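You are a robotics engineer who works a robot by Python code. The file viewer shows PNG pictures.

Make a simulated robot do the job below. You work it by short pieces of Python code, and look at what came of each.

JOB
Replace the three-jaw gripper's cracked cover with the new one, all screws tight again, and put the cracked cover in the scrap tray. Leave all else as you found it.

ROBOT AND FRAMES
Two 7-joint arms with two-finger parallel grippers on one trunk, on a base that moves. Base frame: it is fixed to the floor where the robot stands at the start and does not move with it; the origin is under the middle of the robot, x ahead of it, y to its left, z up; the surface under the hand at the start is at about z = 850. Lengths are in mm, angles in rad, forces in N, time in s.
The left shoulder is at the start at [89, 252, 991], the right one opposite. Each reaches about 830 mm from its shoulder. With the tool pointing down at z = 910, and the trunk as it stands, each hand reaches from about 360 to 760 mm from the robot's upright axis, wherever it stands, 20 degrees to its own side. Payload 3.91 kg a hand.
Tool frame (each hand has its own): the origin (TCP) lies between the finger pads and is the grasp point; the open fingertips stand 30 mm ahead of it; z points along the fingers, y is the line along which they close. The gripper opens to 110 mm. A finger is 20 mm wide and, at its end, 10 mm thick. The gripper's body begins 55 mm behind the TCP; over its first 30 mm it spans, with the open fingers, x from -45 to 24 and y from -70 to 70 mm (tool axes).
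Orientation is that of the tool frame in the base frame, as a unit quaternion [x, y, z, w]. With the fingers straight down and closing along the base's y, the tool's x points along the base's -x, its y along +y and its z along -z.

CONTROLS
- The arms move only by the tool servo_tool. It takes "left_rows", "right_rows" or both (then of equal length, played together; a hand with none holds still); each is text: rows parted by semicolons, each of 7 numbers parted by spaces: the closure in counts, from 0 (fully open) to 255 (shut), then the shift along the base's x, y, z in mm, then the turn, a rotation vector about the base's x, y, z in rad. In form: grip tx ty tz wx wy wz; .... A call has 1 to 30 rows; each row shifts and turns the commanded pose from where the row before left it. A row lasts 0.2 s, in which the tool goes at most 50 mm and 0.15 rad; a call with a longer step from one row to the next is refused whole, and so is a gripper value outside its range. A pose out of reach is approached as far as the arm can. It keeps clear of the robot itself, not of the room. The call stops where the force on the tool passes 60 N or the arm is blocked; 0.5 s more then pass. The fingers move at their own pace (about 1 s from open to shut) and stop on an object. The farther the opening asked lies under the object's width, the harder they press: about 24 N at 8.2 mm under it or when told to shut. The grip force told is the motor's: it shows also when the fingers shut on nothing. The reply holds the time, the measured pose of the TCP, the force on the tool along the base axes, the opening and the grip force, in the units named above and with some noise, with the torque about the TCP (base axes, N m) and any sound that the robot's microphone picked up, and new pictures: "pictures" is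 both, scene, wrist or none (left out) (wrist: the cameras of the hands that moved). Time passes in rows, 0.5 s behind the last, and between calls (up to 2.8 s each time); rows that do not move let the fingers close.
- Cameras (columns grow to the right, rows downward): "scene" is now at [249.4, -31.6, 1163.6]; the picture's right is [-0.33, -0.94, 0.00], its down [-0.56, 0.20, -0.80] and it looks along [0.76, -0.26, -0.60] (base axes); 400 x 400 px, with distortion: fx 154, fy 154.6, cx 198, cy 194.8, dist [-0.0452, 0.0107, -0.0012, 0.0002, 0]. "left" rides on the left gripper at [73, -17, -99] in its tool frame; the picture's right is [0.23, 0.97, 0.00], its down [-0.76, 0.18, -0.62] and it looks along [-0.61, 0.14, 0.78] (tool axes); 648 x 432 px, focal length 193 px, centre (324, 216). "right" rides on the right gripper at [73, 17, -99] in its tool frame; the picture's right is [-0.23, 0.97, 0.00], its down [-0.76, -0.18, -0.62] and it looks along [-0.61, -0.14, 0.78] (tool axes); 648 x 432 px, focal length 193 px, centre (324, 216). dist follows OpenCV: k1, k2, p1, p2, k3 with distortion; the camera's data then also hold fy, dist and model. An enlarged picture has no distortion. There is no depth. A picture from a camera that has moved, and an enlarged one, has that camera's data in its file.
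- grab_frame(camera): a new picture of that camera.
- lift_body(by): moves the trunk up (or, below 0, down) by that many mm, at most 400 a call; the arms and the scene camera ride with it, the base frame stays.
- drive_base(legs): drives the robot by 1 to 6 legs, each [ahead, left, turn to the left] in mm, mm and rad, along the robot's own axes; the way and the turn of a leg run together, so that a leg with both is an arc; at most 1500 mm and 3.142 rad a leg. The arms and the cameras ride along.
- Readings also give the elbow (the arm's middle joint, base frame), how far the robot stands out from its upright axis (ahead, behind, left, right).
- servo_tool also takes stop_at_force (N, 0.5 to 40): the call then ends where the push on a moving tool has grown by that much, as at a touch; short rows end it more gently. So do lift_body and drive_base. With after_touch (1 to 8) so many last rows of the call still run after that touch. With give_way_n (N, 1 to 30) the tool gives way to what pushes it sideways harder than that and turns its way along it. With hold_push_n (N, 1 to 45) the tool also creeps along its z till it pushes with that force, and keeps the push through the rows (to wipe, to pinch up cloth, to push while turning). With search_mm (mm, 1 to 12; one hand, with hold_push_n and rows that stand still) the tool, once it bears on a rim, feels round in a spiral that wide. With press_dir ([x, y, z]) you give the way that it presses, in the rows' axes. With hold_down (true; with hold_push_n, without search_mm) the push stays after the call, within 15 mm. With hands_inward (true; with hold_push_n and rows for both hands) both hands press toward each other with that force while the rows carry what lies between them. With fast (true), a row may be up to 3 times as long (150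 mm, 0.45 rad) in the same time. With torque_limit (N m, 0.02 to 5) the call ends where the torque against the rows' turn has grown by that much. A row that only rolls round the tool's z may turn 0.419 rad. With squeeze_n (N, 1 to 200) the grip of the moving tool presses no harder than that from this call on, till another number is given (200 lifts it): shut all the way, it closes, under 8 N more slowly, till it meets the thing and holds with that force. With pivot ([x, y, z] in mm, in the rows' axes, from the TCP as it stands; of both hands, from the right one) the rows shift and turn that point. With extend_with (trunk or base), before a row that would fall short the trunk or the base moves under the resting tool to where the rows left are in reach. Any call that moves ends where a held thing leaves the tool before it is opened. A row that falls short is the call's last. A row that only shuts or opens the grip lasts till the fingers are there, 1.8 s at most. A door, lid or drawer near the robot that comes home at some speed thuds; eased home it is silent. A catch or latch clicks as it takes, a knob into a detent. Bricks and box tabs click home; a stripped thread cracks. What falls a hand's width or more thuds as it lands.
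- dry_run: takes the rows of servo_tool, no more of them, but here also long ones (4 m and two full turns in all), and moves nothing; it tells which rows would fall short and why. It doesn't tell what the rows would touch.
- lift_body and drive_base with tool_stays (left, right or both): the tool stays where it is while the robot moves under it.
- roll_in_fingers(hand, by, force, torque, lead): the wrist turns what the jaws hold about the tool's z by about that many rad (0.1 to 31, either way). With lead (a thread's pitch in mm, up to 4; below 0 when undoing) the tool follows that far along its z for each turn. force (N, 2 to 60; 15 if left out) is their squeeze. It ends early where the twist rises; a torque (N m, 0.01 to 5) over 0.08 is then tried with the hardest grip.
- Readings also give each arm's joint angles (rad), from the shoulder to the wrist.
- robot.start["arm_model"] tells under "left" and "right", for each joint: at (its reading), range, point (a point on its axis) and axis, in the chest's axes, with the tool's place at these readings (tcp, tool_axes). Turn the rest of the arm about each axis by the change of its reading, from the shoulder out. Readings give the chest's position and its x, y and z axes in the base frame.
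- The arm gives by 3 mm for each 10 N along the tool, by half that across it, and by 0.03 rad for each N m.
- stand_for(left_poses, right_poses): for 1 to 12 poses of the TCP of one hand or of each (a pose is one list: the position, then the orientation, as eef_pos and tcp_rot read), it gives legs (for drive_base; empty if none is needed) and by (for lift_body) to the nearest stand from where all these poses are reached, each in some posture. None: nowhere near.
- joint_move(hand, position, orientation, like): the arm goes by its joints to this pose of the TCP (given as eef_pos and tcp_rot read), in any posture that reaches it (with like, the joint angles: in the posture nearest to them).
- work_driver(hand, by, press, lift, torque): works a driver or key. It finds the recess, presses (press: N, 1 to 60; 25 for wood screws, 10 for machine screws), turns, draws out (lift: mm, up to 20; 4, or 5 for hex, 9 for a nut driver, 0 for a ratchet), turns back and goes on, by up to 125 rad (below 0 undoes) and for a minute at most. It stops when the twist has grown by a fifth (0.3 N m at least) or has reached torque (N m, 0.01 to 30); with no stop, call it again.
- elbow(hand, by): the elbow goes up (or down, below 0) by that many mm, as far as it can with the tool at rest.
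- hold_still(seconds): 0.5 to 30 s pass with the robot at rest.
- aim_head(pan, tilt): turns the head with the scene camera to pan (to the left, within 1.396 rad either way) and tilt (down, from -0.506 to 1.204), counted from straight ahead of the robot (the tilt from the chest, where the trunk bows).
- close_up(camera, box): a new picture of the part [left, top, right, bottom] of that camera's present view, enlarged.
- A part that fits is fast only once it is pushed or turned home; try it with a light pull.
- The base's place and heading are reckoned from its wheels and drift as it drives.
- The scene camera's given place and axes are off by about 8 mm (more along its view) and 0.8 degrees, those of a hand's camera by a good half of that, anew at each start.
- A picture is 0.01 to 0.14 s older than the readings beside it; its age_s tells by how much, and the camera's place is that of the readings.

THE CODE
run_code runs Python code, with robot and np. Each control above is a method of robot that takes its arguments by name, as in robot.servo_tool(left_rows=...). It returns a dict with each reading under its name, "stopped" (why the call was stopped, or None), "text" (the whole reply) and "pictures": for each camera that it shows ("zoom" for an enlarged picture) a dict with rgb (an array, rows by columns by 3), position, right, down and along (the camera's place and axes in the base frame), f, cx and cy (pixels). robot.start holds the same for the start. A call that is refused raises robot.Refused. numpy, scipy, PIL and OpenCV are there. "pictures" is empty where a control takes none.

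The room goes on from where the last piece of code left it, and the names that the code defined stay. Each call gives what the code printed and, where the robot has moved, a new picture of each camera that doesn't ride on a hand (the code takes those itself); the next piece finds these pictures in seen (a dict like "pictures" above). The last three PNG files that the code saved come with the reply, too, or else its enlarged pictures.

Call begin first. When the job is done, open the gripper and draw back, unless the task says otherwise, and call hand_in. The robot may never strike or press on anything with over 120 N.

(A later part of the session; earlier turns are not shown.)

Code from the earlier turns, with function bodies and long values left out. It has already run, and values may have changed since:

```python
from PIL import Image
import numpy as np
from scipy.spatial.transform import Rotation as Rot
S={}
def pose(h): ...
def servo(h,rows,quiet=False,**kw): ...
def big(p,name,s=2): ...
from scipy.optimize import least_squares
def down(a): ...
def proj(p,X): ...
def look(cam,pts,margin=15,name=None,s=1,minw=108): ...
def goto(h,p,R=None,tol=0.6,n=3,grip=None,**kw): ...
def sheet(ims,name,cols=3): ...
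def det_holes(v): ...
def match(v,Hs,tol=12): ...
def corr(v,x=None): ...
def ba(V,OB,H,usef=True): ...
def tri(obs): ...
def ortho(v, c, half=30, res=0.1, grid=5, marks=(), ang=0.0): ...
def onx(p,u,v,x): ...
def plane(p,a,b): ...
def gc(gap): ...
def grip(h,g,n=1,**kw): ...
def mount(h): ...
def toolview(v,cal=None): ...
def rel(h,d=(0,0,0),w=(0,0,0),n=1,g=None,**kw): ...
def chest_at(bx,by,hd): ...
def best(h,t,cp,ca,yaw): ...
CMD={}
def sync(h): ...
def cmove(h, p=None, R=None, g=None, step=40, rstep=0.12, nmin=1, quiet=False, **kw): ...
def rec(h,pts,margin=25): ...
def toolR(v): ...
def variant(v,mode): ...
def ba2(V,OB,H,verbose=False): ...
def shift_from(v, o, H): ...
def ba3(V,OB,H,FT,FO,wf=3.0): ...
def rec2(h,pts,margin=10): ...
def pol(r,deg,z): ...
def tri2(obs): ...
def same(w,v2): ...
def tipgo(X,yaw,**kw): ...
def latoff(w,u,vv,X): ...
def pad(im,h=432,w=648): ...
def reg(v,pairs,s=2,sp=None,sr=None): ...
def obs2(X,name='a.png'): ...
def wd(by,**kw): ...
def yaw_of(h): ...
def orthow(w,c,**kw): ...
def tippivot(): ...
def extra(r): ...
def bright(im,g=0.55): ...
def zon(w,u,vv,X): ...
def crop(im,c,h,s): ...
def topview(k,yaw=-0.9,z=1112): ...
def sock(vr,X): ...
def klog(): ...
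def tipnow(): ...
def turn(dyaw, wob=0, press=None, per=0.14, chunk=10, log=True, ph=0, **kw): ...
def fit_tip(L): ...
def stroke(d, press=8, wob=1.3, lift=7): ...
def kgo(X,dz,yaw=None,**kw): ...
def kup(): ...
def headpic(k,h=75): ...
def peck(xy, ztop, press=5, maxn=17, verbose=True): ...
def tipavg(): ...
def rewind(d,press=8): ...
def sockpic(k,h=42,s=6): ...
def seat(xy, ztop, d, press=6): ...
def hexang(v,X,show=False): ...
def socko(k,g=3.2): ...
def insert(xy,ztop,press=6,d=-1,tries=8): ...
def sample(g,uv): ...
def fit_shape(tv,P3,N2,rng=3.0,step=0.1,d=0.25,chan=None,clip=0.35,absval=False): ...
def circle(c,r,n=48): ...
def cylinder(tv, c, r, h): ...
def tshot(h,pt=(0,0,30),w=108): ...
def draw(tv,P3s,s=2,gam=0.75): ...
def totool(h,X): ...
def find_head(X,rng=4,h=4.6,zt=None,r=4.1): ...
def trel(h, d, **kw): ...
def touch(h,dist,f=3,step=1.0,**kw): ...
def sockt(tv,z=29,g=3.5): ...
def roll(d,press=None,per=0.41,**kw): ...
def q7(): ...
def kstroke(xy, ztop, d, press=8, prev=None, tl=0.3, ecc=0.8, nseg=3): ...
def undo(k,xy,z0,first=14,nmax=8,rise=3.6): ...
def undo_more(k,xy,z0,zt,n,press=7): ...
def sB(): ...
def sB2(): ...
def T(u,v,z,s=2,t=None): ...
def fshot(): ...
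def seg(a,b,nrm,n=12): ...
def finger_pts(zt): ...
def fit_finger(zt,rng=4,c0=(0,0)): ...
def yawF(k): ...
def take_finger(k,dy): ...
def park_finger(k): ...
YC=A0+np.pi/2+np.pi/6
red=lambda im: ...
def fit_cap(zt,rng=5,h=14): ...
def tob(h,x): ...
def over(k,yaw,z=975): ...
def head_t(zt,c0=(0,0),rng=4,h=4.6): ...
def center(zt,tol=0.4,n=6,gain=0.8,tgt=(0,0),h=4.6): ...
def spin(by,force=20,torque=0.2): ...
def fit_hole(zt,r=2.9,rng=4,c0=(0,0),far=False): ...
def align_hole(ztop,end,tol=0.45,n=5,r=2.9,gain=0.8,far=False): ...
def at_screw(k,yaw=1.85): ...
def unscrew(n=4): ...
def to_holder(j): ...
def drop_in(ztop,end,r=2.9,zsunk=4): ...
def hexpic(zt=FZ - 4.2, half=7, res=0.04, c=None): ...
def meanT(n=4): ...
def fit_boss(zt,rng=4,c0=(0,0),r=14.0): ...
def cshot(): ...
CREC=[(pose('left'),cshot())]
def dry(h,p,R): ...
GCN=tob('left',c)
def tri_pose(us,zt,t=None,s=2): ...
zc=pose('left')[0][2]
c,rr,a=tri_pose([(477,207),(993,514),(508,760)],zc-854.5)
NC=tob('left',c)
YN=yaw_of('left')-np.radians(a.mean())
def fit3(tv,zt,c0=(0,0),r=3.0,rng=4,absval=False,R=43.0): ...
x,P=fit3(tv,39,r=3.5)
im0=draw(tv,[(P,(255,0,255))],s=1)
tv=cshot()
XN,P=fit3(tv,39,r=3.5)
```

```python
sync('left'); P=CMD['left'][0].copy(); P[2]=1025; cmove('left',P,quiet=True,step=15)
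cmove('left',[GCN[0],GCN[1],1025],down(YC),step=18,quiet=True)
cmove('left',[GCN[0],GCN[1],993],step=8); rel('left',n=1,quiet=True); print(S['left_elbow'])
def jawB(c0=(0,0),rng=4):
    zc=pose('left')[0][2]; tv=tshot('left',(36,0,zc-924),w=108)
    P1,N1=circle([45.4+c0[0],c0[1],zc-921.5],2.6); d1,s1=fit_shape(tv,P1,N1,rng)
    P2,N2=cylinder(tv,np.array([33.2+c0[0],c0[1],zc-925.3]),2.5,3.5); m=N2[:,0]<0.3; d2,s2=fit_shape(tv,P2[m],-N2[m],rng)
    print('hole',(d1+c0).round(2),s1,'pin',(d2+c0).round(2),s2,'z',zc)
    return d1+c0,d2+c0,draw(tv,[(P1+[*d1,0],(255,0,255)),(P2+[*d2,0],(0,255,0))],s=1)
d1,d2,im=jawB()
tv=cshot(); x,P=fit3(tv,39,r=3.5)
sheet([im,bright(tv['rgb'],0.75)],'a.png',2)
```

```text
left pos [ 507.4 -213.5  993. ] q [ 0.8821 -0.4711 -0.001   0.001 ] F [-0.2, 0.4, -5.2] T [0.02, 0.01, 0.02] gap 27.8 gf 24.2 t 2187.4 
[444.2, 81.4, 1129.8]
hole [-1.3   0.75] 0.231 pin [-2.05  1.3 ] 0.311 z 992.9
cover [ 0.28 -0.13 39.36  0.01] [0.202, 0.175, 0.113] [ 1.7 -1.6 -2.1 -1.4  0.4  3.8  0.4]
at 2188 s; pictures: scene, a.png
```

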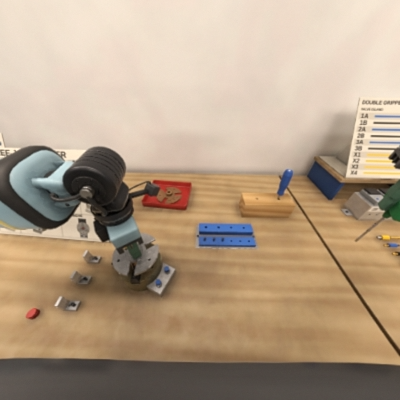

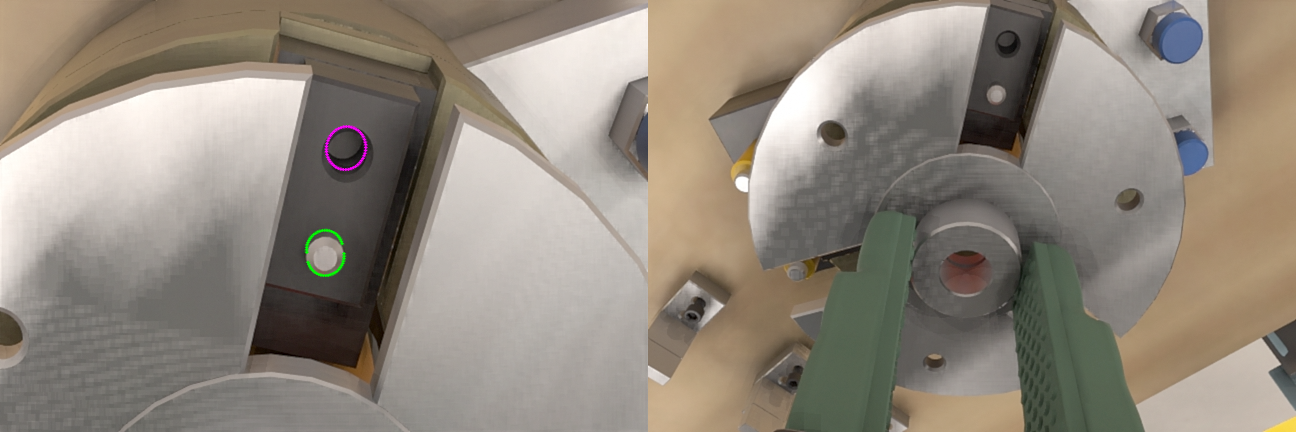

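```python
def servo_pin(tgt,tol=0.5,n=5,gain=0.75):
    for i in range(n):
        d1,d2,im=jawB(); e=d2-tgt
        if np.linalg.norm(e)<tol: break
        trel('left',[e[0]*gain,e[1]*gain,0],quiet=True); rel('left',n=1,quiet=True)
    return im
trel('left',[-1.5,1.0,4.5],quiet=True,n=3); rel('left',n=1,quiet=True)
im=servo_pin(np.array([-0.2,0]))
r=touch('left',12,f=3,step=1.0); print(extra(r))
d1,d2,im2=jawB(); tv=cshot()
sheet([im,im2,bright(tv['rgb'],0.75)],'a.png',3)
```

```text
hole [ 1.5  -0.85] 0.219 pin [ 0.7 -0.3] 0.297 z 987.0
hole [ 1.5 -0.8] 0.221 pin [ 0.7  -0.25] 0.294 z 987.1
hole [ 0.15 -0.15] 0.238 pin [-0.45  0.45] 0.295 z 985.8
hole [ 0.1  -0.15] 0.237 pin [-0.55  0.45] 0.296 z 985.9
hole [ 0.45 -0.7 ] 0.229 pin [-0.3  -0.15] 0.299 z 987.5
left pos [ 505.9 -213.9  974. ] q [ 0.8821 -0.4711 -0.001   0.001 ] F [-1.1, 0.6, -5.3] T [0.02, 0.03, 0.01] gap 27.8 gf 23.7 t 2194.5 
{}
hole [ 0.35 -0.5 ] 0.216 pin [-0.3  0.1] 0.296 z 974.0
at 2195 s; pictures: scene, a.png
```

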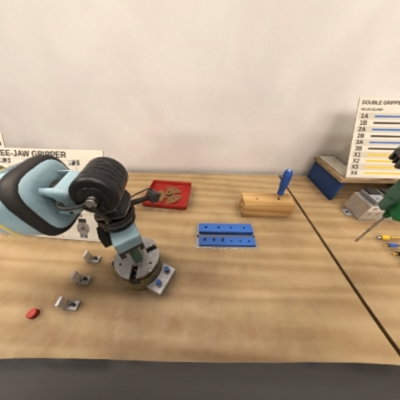

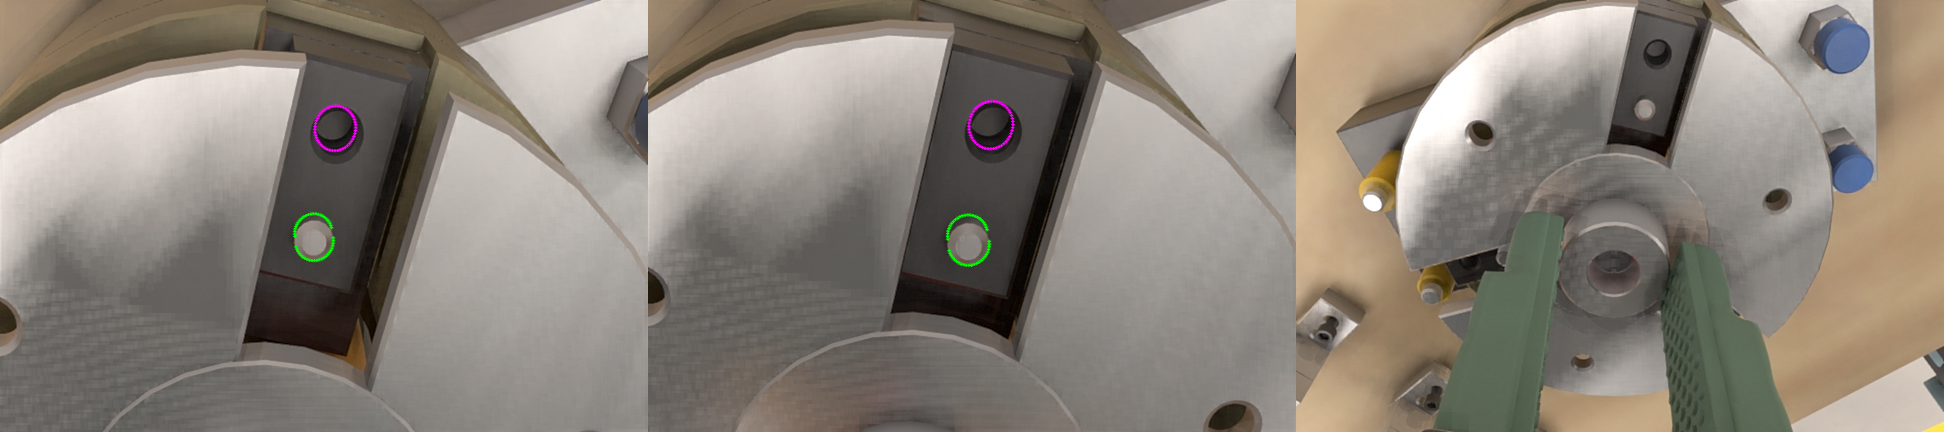

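```python
r=touch('left',24,f=3,step=0.8); print(extra(r))
d1,d2,im2=jawB(); tv=cshot(); x,P=fit3(tv,39,r=3.5,absval=True)
sheet([im2,bright(tv['rgb'],0.75)],'a.png',2)
```

```text
left pos [ 505.4 -214.   966.8] q [ 0.8821 -0.4711 -0.001   0.001 ] F [-0.8, -0.4, -5.0] T [0.02, -0.01, 0.0] gap 27.8 gf 24.0 t 2197.5 STOP:stopped in row 12 (left hand): the force on the tool changed by as much as was asked; the commanded pose now lies on the row's line, as far along as the tool got
{'stopped in row 12 (left hand)': "the force on the tool changed by as much as was asked; the commanded pose now lies on the row's line, as far along as the tool got"}
hole [ 0.3 -0.8] 0.238 pin [-0.3 -0.3] 0.295 z 966.8
cover [ 0.15 -0.29 37.98 -0.03] [0.236, 0.255, 0.131] [-1.5  2.4  2.6  0.9 -1.3 -4.4 -1. ]
at 2197 s; pictures: scene, a.png
```

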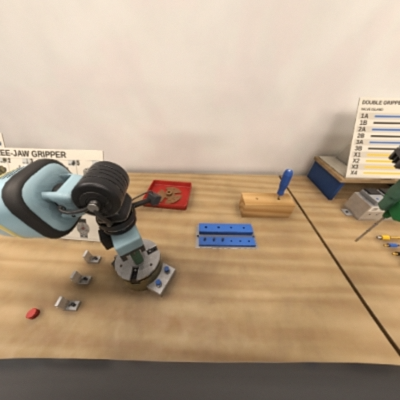

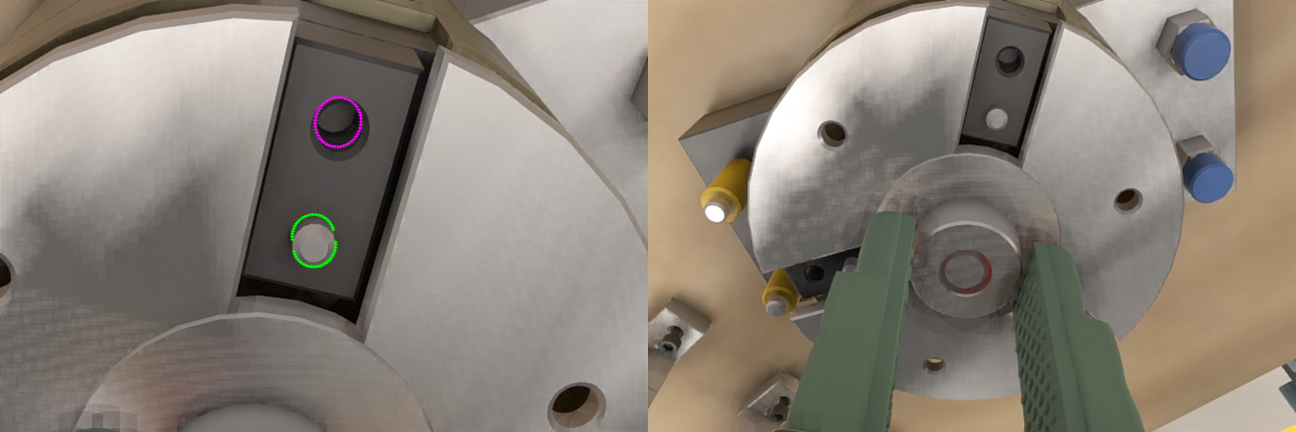

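```python
z=look('scene',np.array([pol(58,a,918) for a in range(0,360,45)]),3,'b.png',3)
tv=tshot('left',(-20,-35,45),w=108); big(tv,'a.png',2)
```

```text
at 2197 s; pictures: b.png, a.png
```

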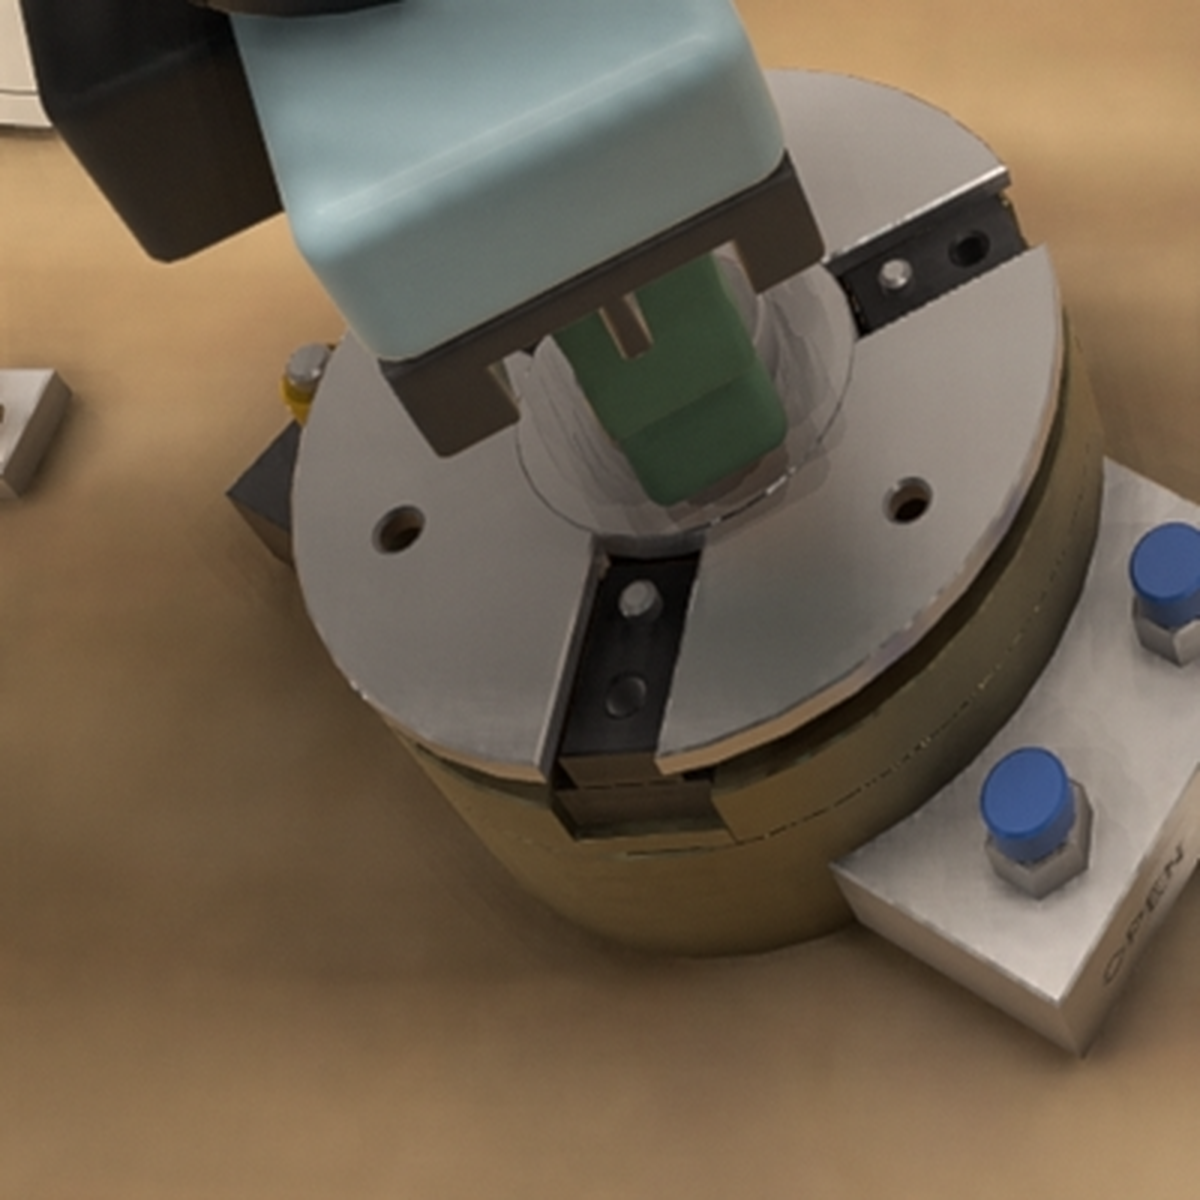

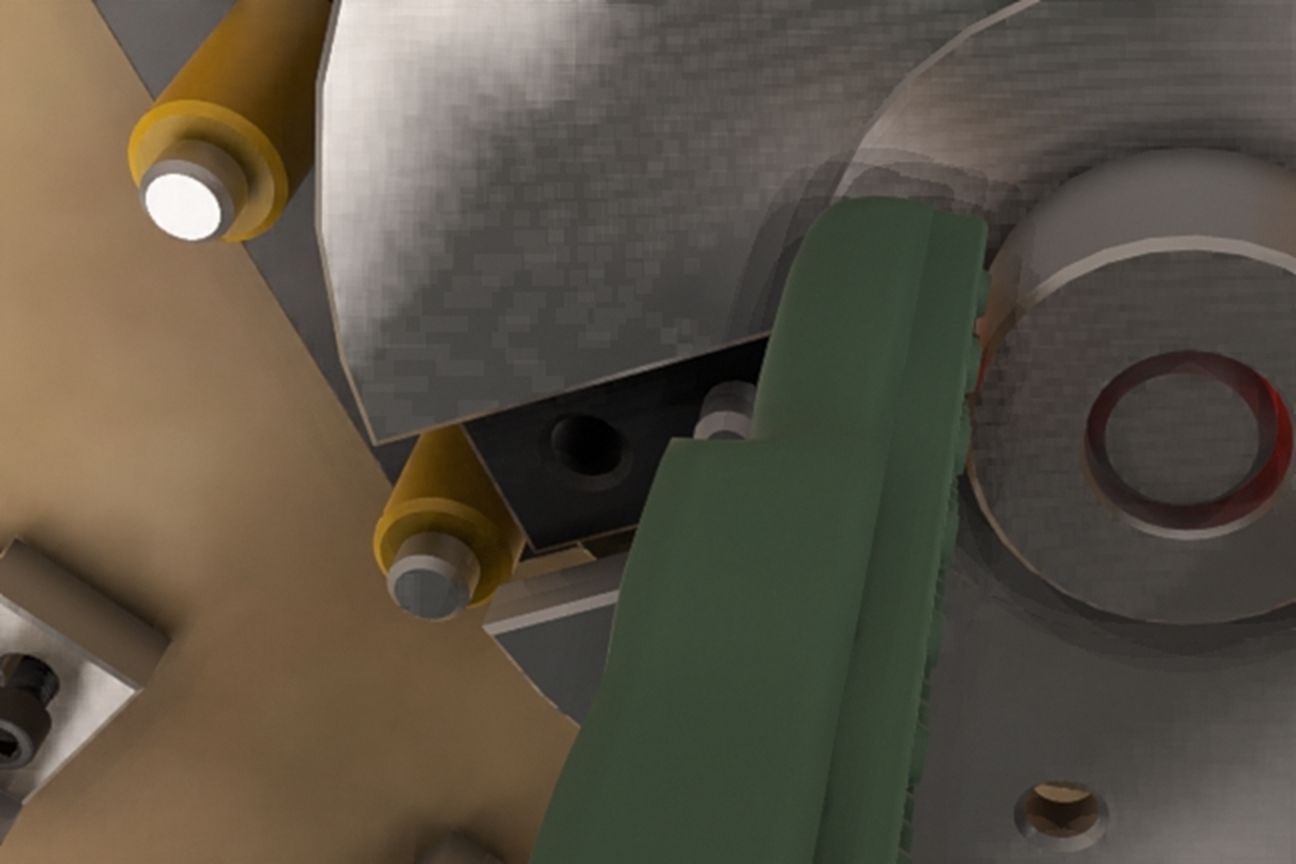

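```python
zc=pose('left')[0][2]
eC=np.array([np.cos(np.radians(-120)),np.sin(np.radians(-120))]); nC=np.array([-eC[1],eC[0]])  # +n is toward a
def rc(p): return (p[:2]@eC).round(2),(p[:2]@nC).round(2)
for zj in (44,45):
    print('jaw rear edge',rc(T(535,551,zj)),rc(T(637,525,zj)),'hole',rc(T(590,448,zj)))
print('wall rear bottom',rc(T(492,596,44)),rc(T(630,553,44)),'top',rc(T(487,627,39.3)),rc(T(618,594,39.3)))
print('wall front top',rc(T(378,444,39.3)),rc(T(770,335,39.3)))
tv=tshot('left',(36,0,43),w=108); big(tv,'a.png',2)
```

```text
jaw rear edge (np.float64(52.37), np.float64(-6.45)) (np.float64(44.16), np.float64(-6.51)) hole (np.float64(44.52), np.float64(0.58))
jaw rear edge (np.float64(52.9), np.float64(-7.03)) (np.float64(44.64), np.float64(-7.09)) hole (np.float64(44.98), np.float64(0.05))
wall rear bottom (np.float64(57.33), np.float64(-9.26)) (np.float64(45.74), np.float64(-8.66)) top (np.float64(56.32), np.float64(-8.88)) (np.float64(45.85), np.float64(-8.93))
wall front top (np.float64(56.11), np.float64(7.61)) (np.float64(26.86), np.float64(7.7))
at 2197 s; pictures: a.png
```

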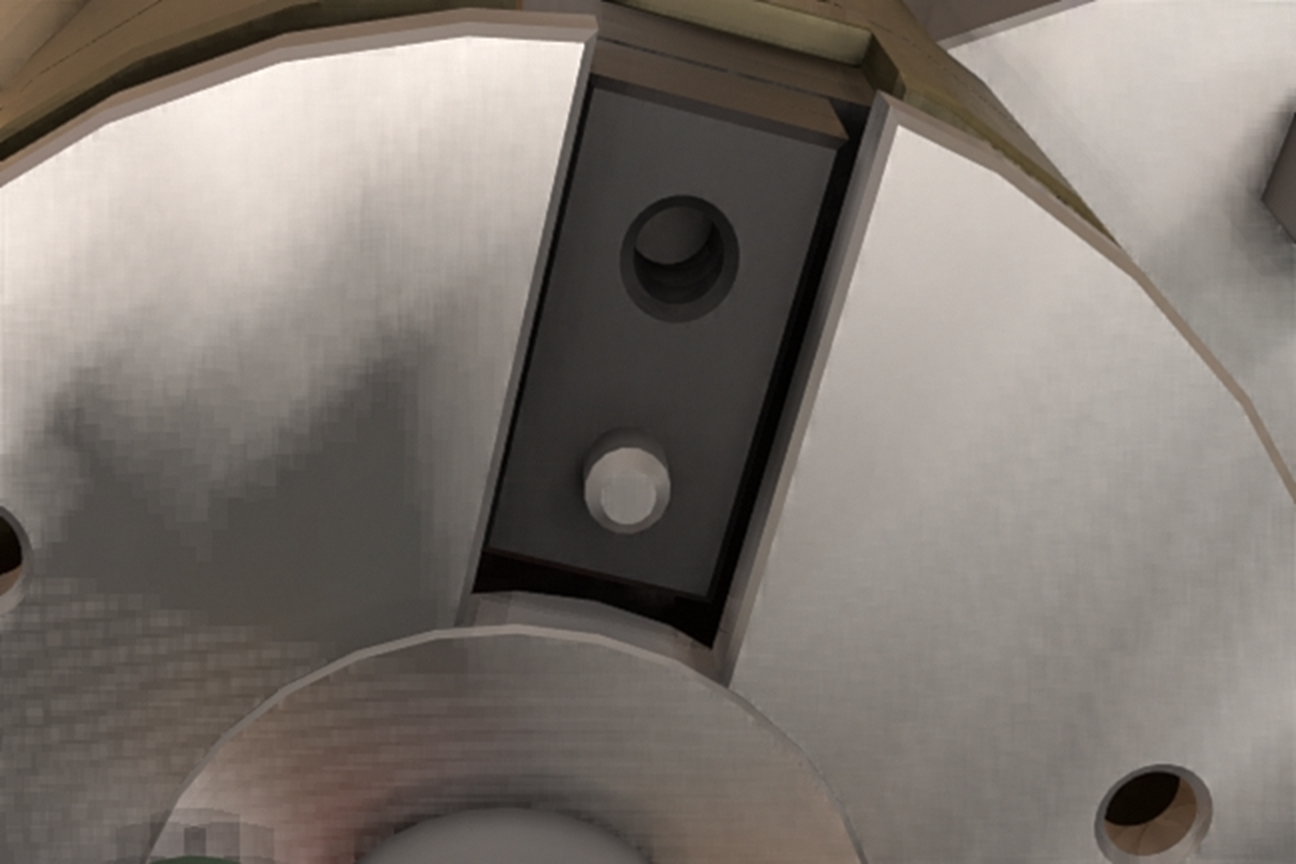

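```python
trel('left',[0.6,-0.5,-0.5],quiet=True); rel('left',n=1,quiet=True)
r=rel('left',n=6,hold_push_n=3); print(extra(r))
d1,d2,im2=jawB(); tv=cshot()
sheet([im2,bright(tv['rgb'],0.75)],'a.png',2)
```

```text
left pos [ 506.2 -213.9  966.7] q [ 0.8821 -0.4711 -0.001   0.001 ] F [0.0, -0.2, -2.8] T [0.02, 0.01, 0.01] gap 27.8 gf 24.2 t 2199.6 
{}
hole [-1.15 -0.05] 0.234 pin [-1.9   0.55] 0.302 z 966.7
at 2200 s; pictures: scene, a.png
```

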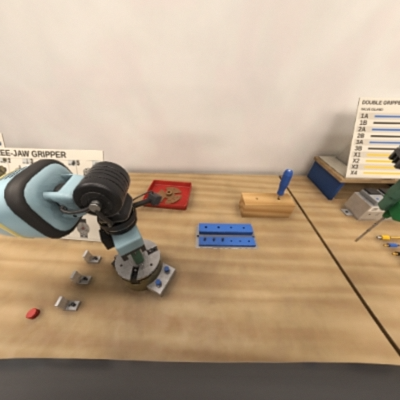

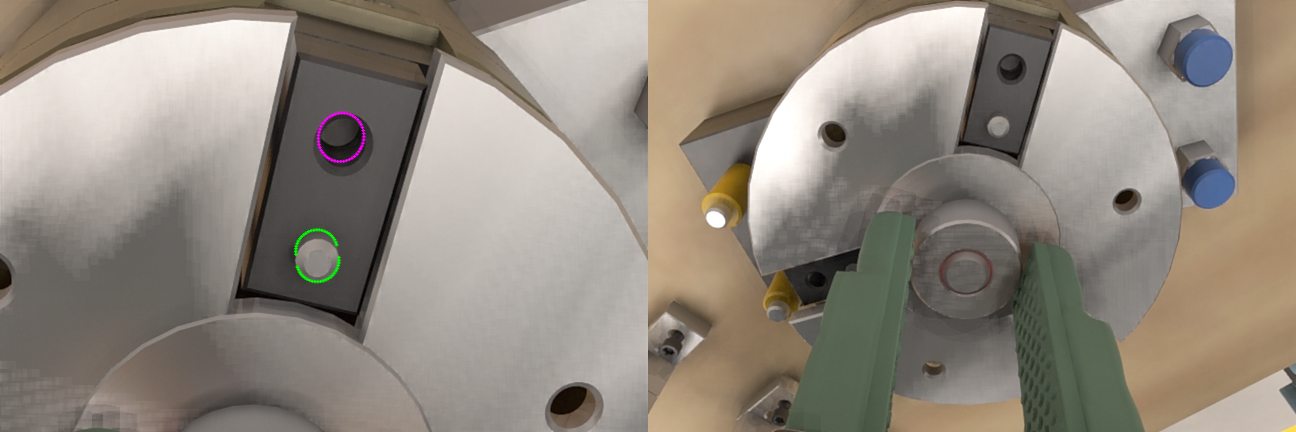

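```python
trel('left',[-0.6,0.3,-4.5],n=3); rel('left',n=1,quiet=True)
tv=tshot('left',(2,0,40),w=162); big(tv,'a.png',2)
```

```text
left pos [ 506.6 -213.2  968.2] q [ 0.8821 -0.4711  0.      0.001 ] F [0.5, 0.5, -4.1] T [-0.01, -0.03, -0.01] gap 27.8 gf 24.7 t 2200.7
at 2201 s; pictures: scene, a.png
```

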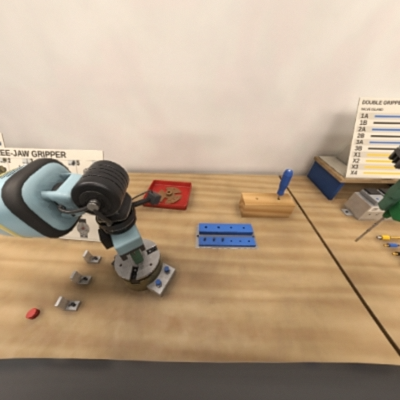

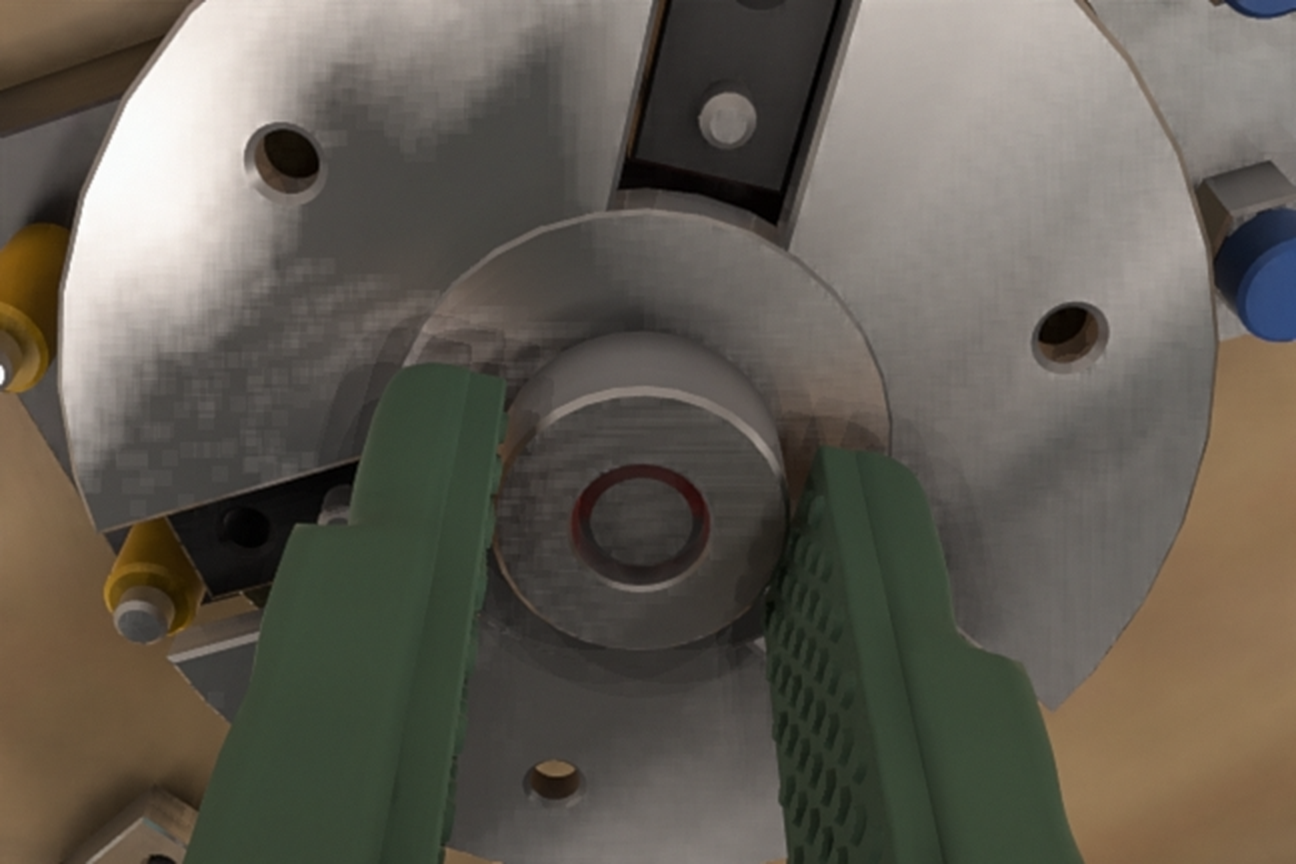

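```python
MH=np.array([[43*np.cos(np.radians(a)),43*np.sin(np.radians(a)),0] for a in(-60,60,180)])
def pose6(t,us,s,hb=None,x0=(0,0,39)):
    us=np.array(us,float)/s
    def f(x):
        M=np.vstack([MH,[0,0,-(x[6] if hb is None else hb)]])
        return np.r_[(proj(t,Rot.from_rotvec(x[3:6]).apply(M)+x[:3])-us).ravel(),(x[6]-13)*0.01]
    r=least_squares(f,[*x0,0,0,0,13.]); print('pos',r.x[:3].round(2),'deg',np.degrees(r.x[3:6]).round(2),'hb',r.x[6].round(2),r.fun.round(2)); return r.x
x0=pose6(CREC[0][1],[(184,135.3),(481.5,201.3),(286,362.7),(317.8,273)],1)
x1=pose6(tv,[(286,164),(1070,338),(555,784),(641,527)],2)
x1=pose6(tv,[(286,164),(1070,338),(555,784),(641,527)],2,hb=x0[6])
print(pose('left')[1].apply([0,0,1]))
```

```text
pos [ 0.06 -0.16 38.88] deg [ 0.03  0.22 -0.01] hb 13.7 [-0.12 -0.12 -0.14  0.13  0.15 -0.    0.15 -0.    0.01]
pos [-0.76 -0.01 39.25] deg [-0.11 -2.97 -0.11] hb 13.79 [ 0.03  0.03  0.03 -0.03 -0.04  0.   -0.03  0.    0.01]
pos [-0.75 -0.01 39.22] deg [-0.07 -2.93 -0.1 ] hb 13.0 [-0.02  0.1   0.07  0.03 -0.07 -0.01  0.   -0.12  0.  ]
[-0.00094222 -0.00176441 -0.999998  ]
at 2201 s; pictures: none, as the robot has not moved
```

```python
RC=Rot.from_rotvec([0,np.radians(-3.1),np.radians(-0.1)]); PC=np.array([-0.76,0,39.25])
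P,Rm=pose('left'); Rn=down(YC)*RC.inv(); w=(Rn*Rm.inv()).as_rotvec(); print(w)
rel('left',w=w,n=4,pivot=[float(a) for a in Rm.apply(PC)]); rel('left',n=1,quiet=True)
def toL(tv):
    u=dict(tv); u['position']=RC.inv().apply(tv['position']-PC)+[0,0,39]
    for k in('right','down','along'): u[k]=RC.inv().apply(tv[k])
    return u
def zL(): P,Rm=pose('left'); return (P+Rm.apply(PC))[2]+39
def jawB(c0=(0,0),rng=4):
    zc=zL(); tv=toL(tshot('left',(36,0,zc-924),w=108))
    P2,N2=cylinder(tv,np.array([33.2+c0[0],c0[1],zc-925.3]),2.5,3.5); m=N2[:,0]<0.3; d2,s2=fit_shape(tv,P2[m],-N2[m],rng)
    print('pin',(d2+c0).round(2),s2,'z',zc.round(1))
    L=np.vstack([seg([25,s*8.3,zz],[56,s*8.3,zz],[0,0],20)[0] for s in(-1,1) for zz in (39.3,44)])
    return None,d2+c0,draw(tv,[(L,(255,0,255)),(P2+[*d2,0],(0,255,0))],s=1)
d1,d2,im=jawB()
tv=tshot('left',(2,0,40),w=162); big(tv,'a.png',2); Image.fromarray(im).save('b.png')
```

```text
[-0.04322575 -0.03100188 -0.00334397]
left pos [ 504.5 -211.7  969.5] q [ 0.8811 -0.4721  0.025   0.011 ] F [0.2, -0.4, -4.6] T [-0.08, -0.01, 0.01] gap 27.8 gf 24.3 t 2202.0 
pin [0.5  0.15] 0.278 z 969.3
at 2202 s; pictures: scene, a.png, b.png
```

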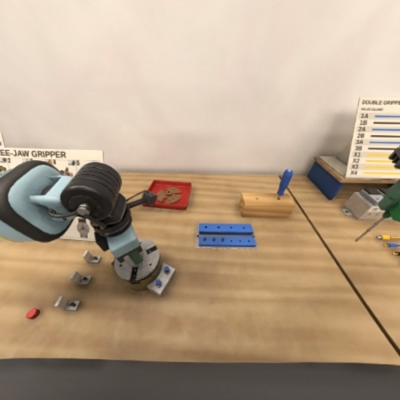

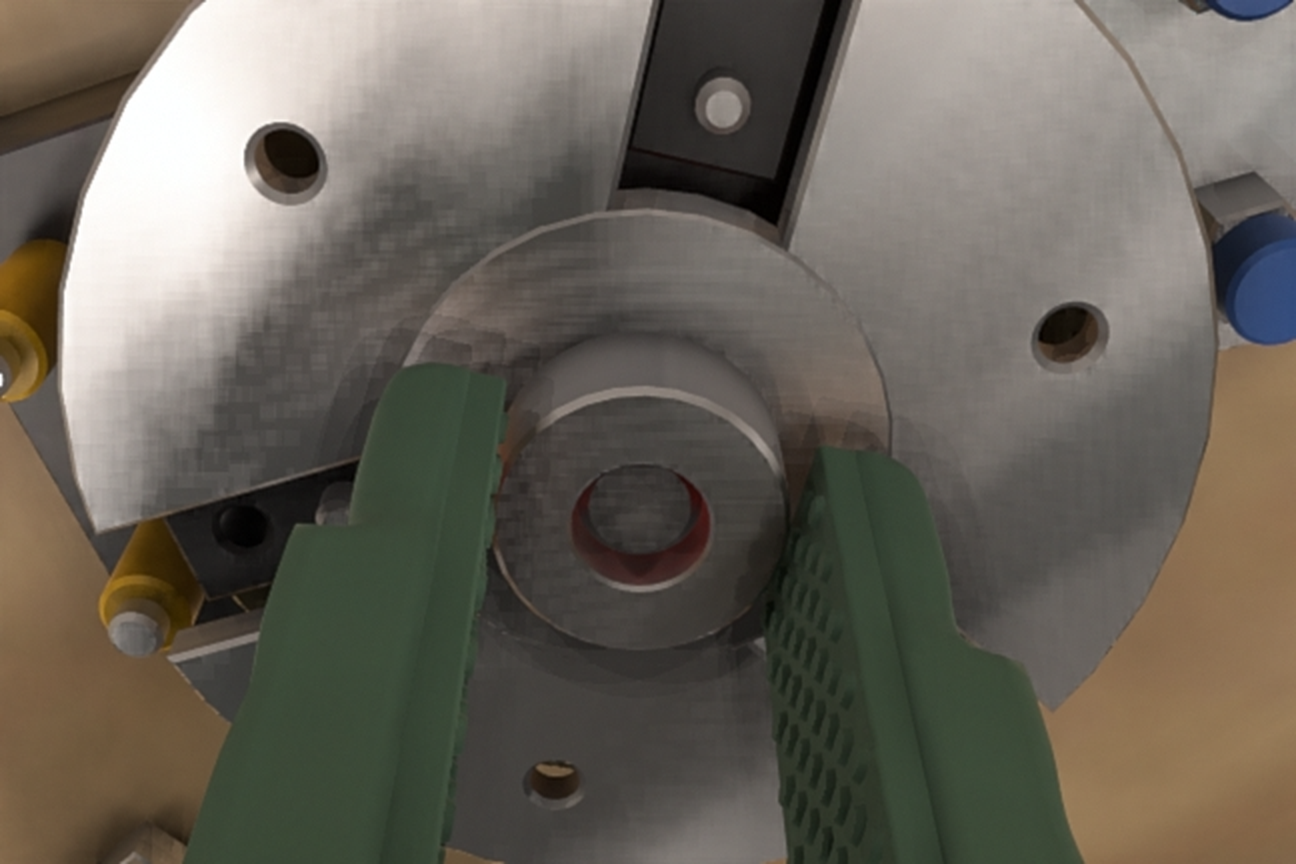

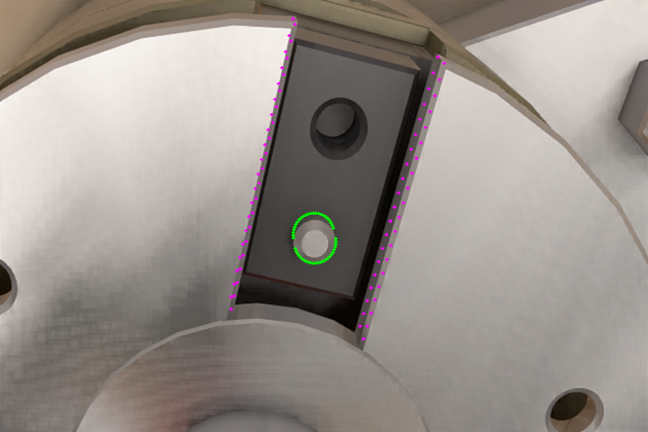

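```python
r=touch('left',8,f=2,step=0.4); print(extra(r))
d1,d2,im=jawB(); tv=tshot('left',(2,0,40),w=162)
sheet([im,tv['rgb']],'a.png',2)
```

```text
left pos [ 504.8 -212.7  968.1] q [ 0.8812 -0.4721  0.023   0.01  ] F [0.3, 0.0, -4.3] T [-0.01, 0.0, 0.01] gap 27.8 gf 23.4 t 2204.8 STOP:stopped in row 11 (left hand): the force on the tool changed by as much as was asked; the commanded pose now lies on the row's line, as far along as the tool got
{'stopped in row 11 (left hand)': "the force on the tool changed by as much as was asked; the commanded pose now lies on the row's line, as far along as the tool got"}
pin [-0.65  0.85] 0.266 z 967.9
at 2205 s; pictures: scene, a.png
```

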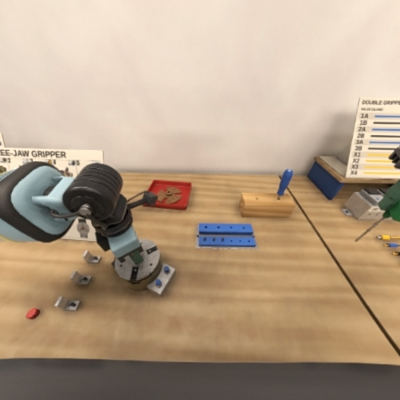

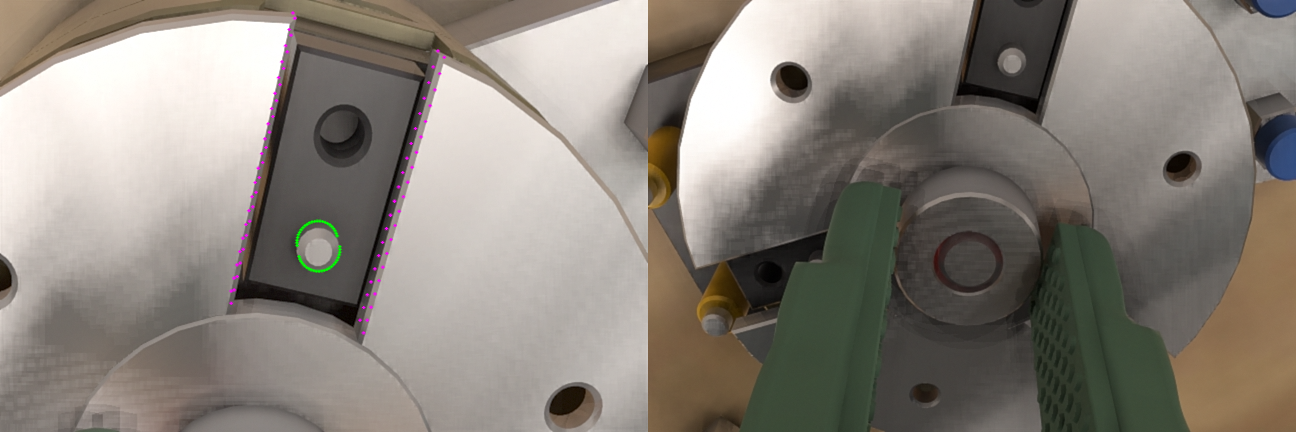

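```python
def hpush(d,f=1.5,n=3,hold=3,w=0):
    Rm=down(YC); v=Rm.apply([d[0],d[1],0]); v[2]=0
    rows=[[255,*(v/n),0,0,w/n]]*n+[[255,0,0,0,0,0,0]]*hold
    r=servo('left',rows,quiet=True,hold_push_n=f,press_dir=[0,0,-1]); 
    d1,d2,im=jawB(); print('   F',S['left_wrist_force'],extra(r)); return d2,im
ims=[]; z0=zL(); d2=np.array([-0.65,0.85])
for i in range(4):
    e=(d2-[0.1,0.2])*0.6
    d2,im=hpush(e); ims.append(im)
    if zL()<z0-3.5: break
tv=tshot('left',(2,0,40),w=162); sheet(ims+[tv['rgb']],'a.png',3)
```

```text
pin [ 0.45 -0.05] 0.274 z 964.2
   F [1.0, -0.9, -4.4] {}
at 2206 s; pictures: scene, a.png
```

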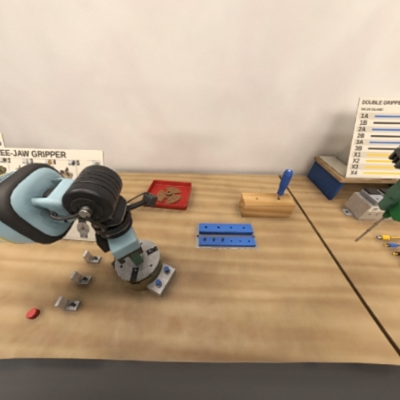

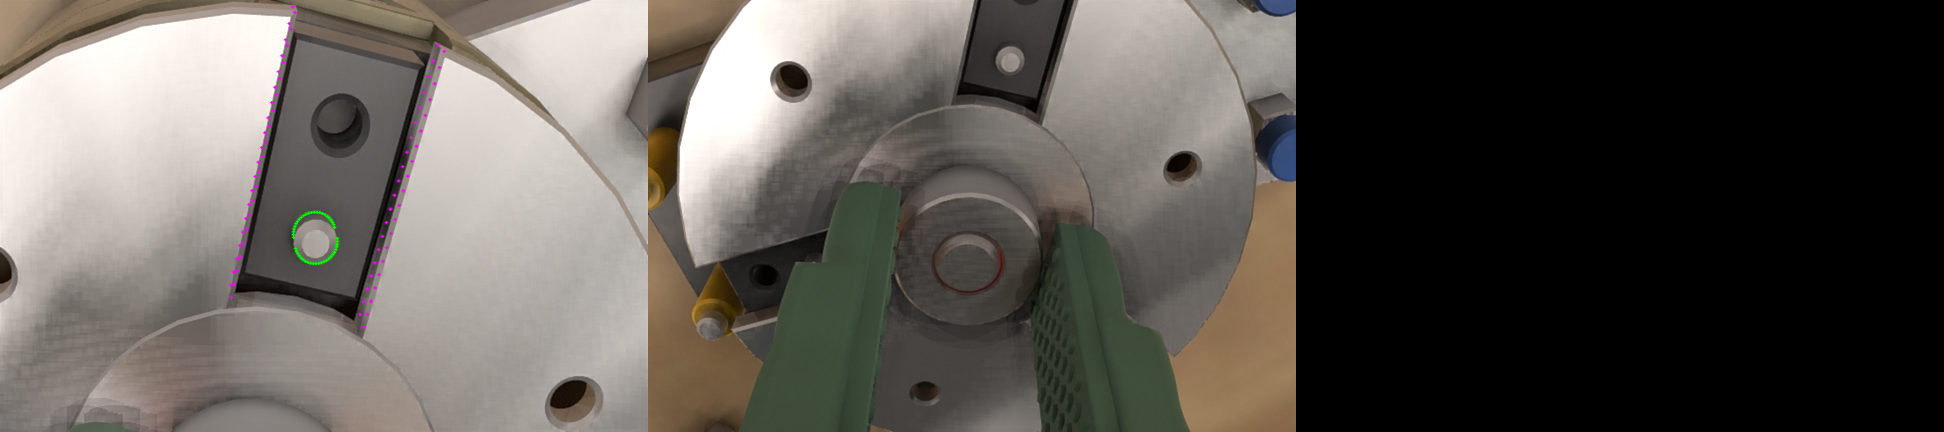

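```python
ims=[]
for i in range(3):
    d2,im=hpush([0,0],f=2.5 if i<2 else 6,n=1,hold=7); ims.append(im)
tv=tshot('left',(2,0,40),w=162); sheet(ims+[tv['rgb']],'a.png',2)
z=look('scene',np.array([pol(58,a,918) for a in range(0,360,45)]),3,'b.png',2)
```

```text
pin [ 0.1 -0.1] 0.296 z 959.4
   F [0.7, 0.2, -4.9] {}
pin [ 0.1  -0.15] 0.292 z 956.7
   F [0.5, -0.1, -3.7] {}
pin [ 0.15 -0.15] 0.289 z 956.6
   F [-0.6, -0.2, 0.4] {}
at 2212 s; pictures: scene, a.png, b.png
```

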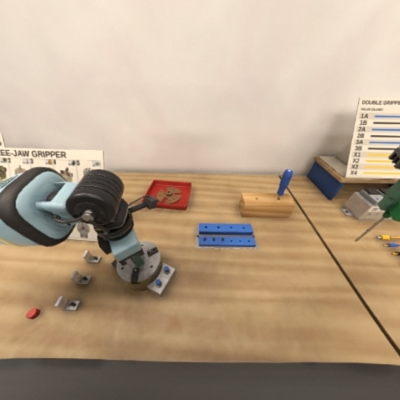

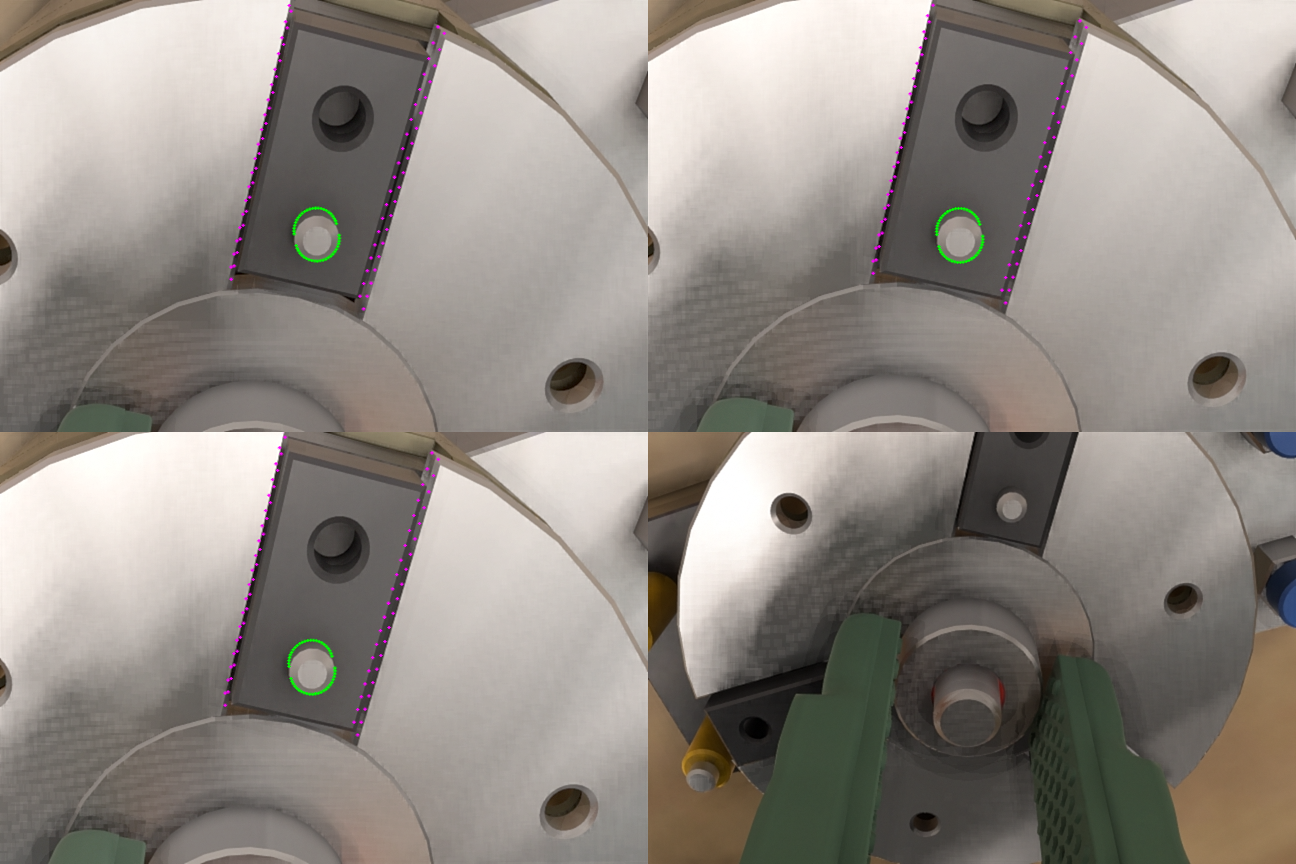

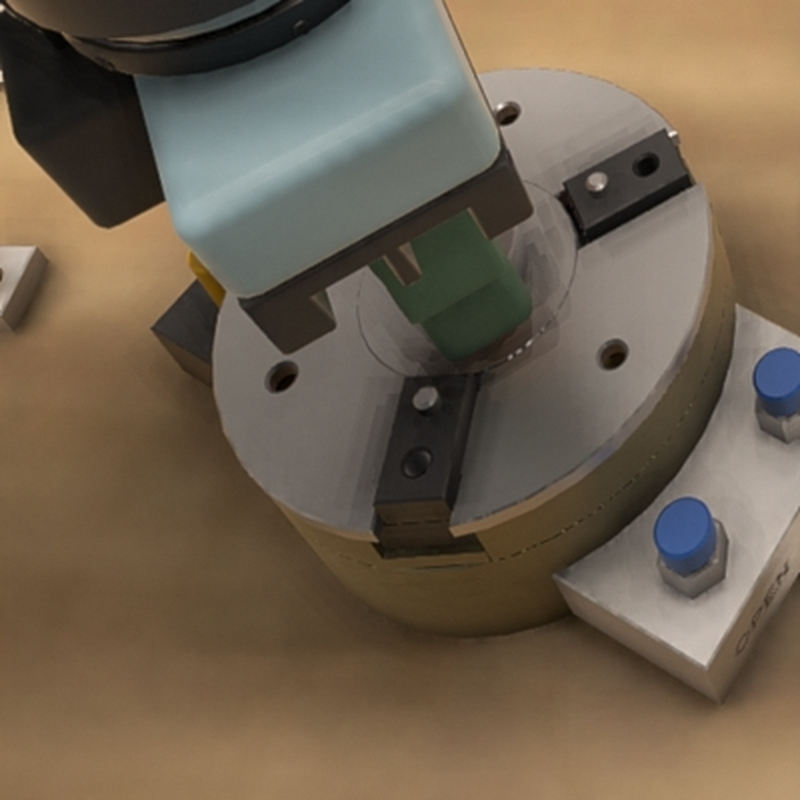

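```python
grip('left',gc(31.5),3)
rel('left',[0,0,30],n=6,quiet=True)
sync('left'); cmove('left',[GCN[0],GCN[1],1000],down(YC),g=gc(42)); rel('left',n=1,quiet=True)
tv=tshot('left',(8,0,85),w=162); big(tv,'a.png',2)
z=look('scene',np.array([pol(58,a,915) for a in range(0,360,45)]),3,'b.png',3)
```

```text
left pos [ 503.5 -212.6  956.9] q [ 0.8801 -0.474   0.024   0.012 ] F [-0.9, 0.4, 0.0] T [0.0, 0.02, 0.01] gap 31.7 gf 0.0 t 2213.5 
left pos [ 506.3 -212.8  999.5] q [ 0.8827 -0.4699  0.     -0.001 ] F [-0.5, -0.5, 0.1] T [0.0, 0.01, -0.01] gap 42.2 gf 0.0 t 2215.9
at 2216 s; pictures: scene, a.png, b.png
```

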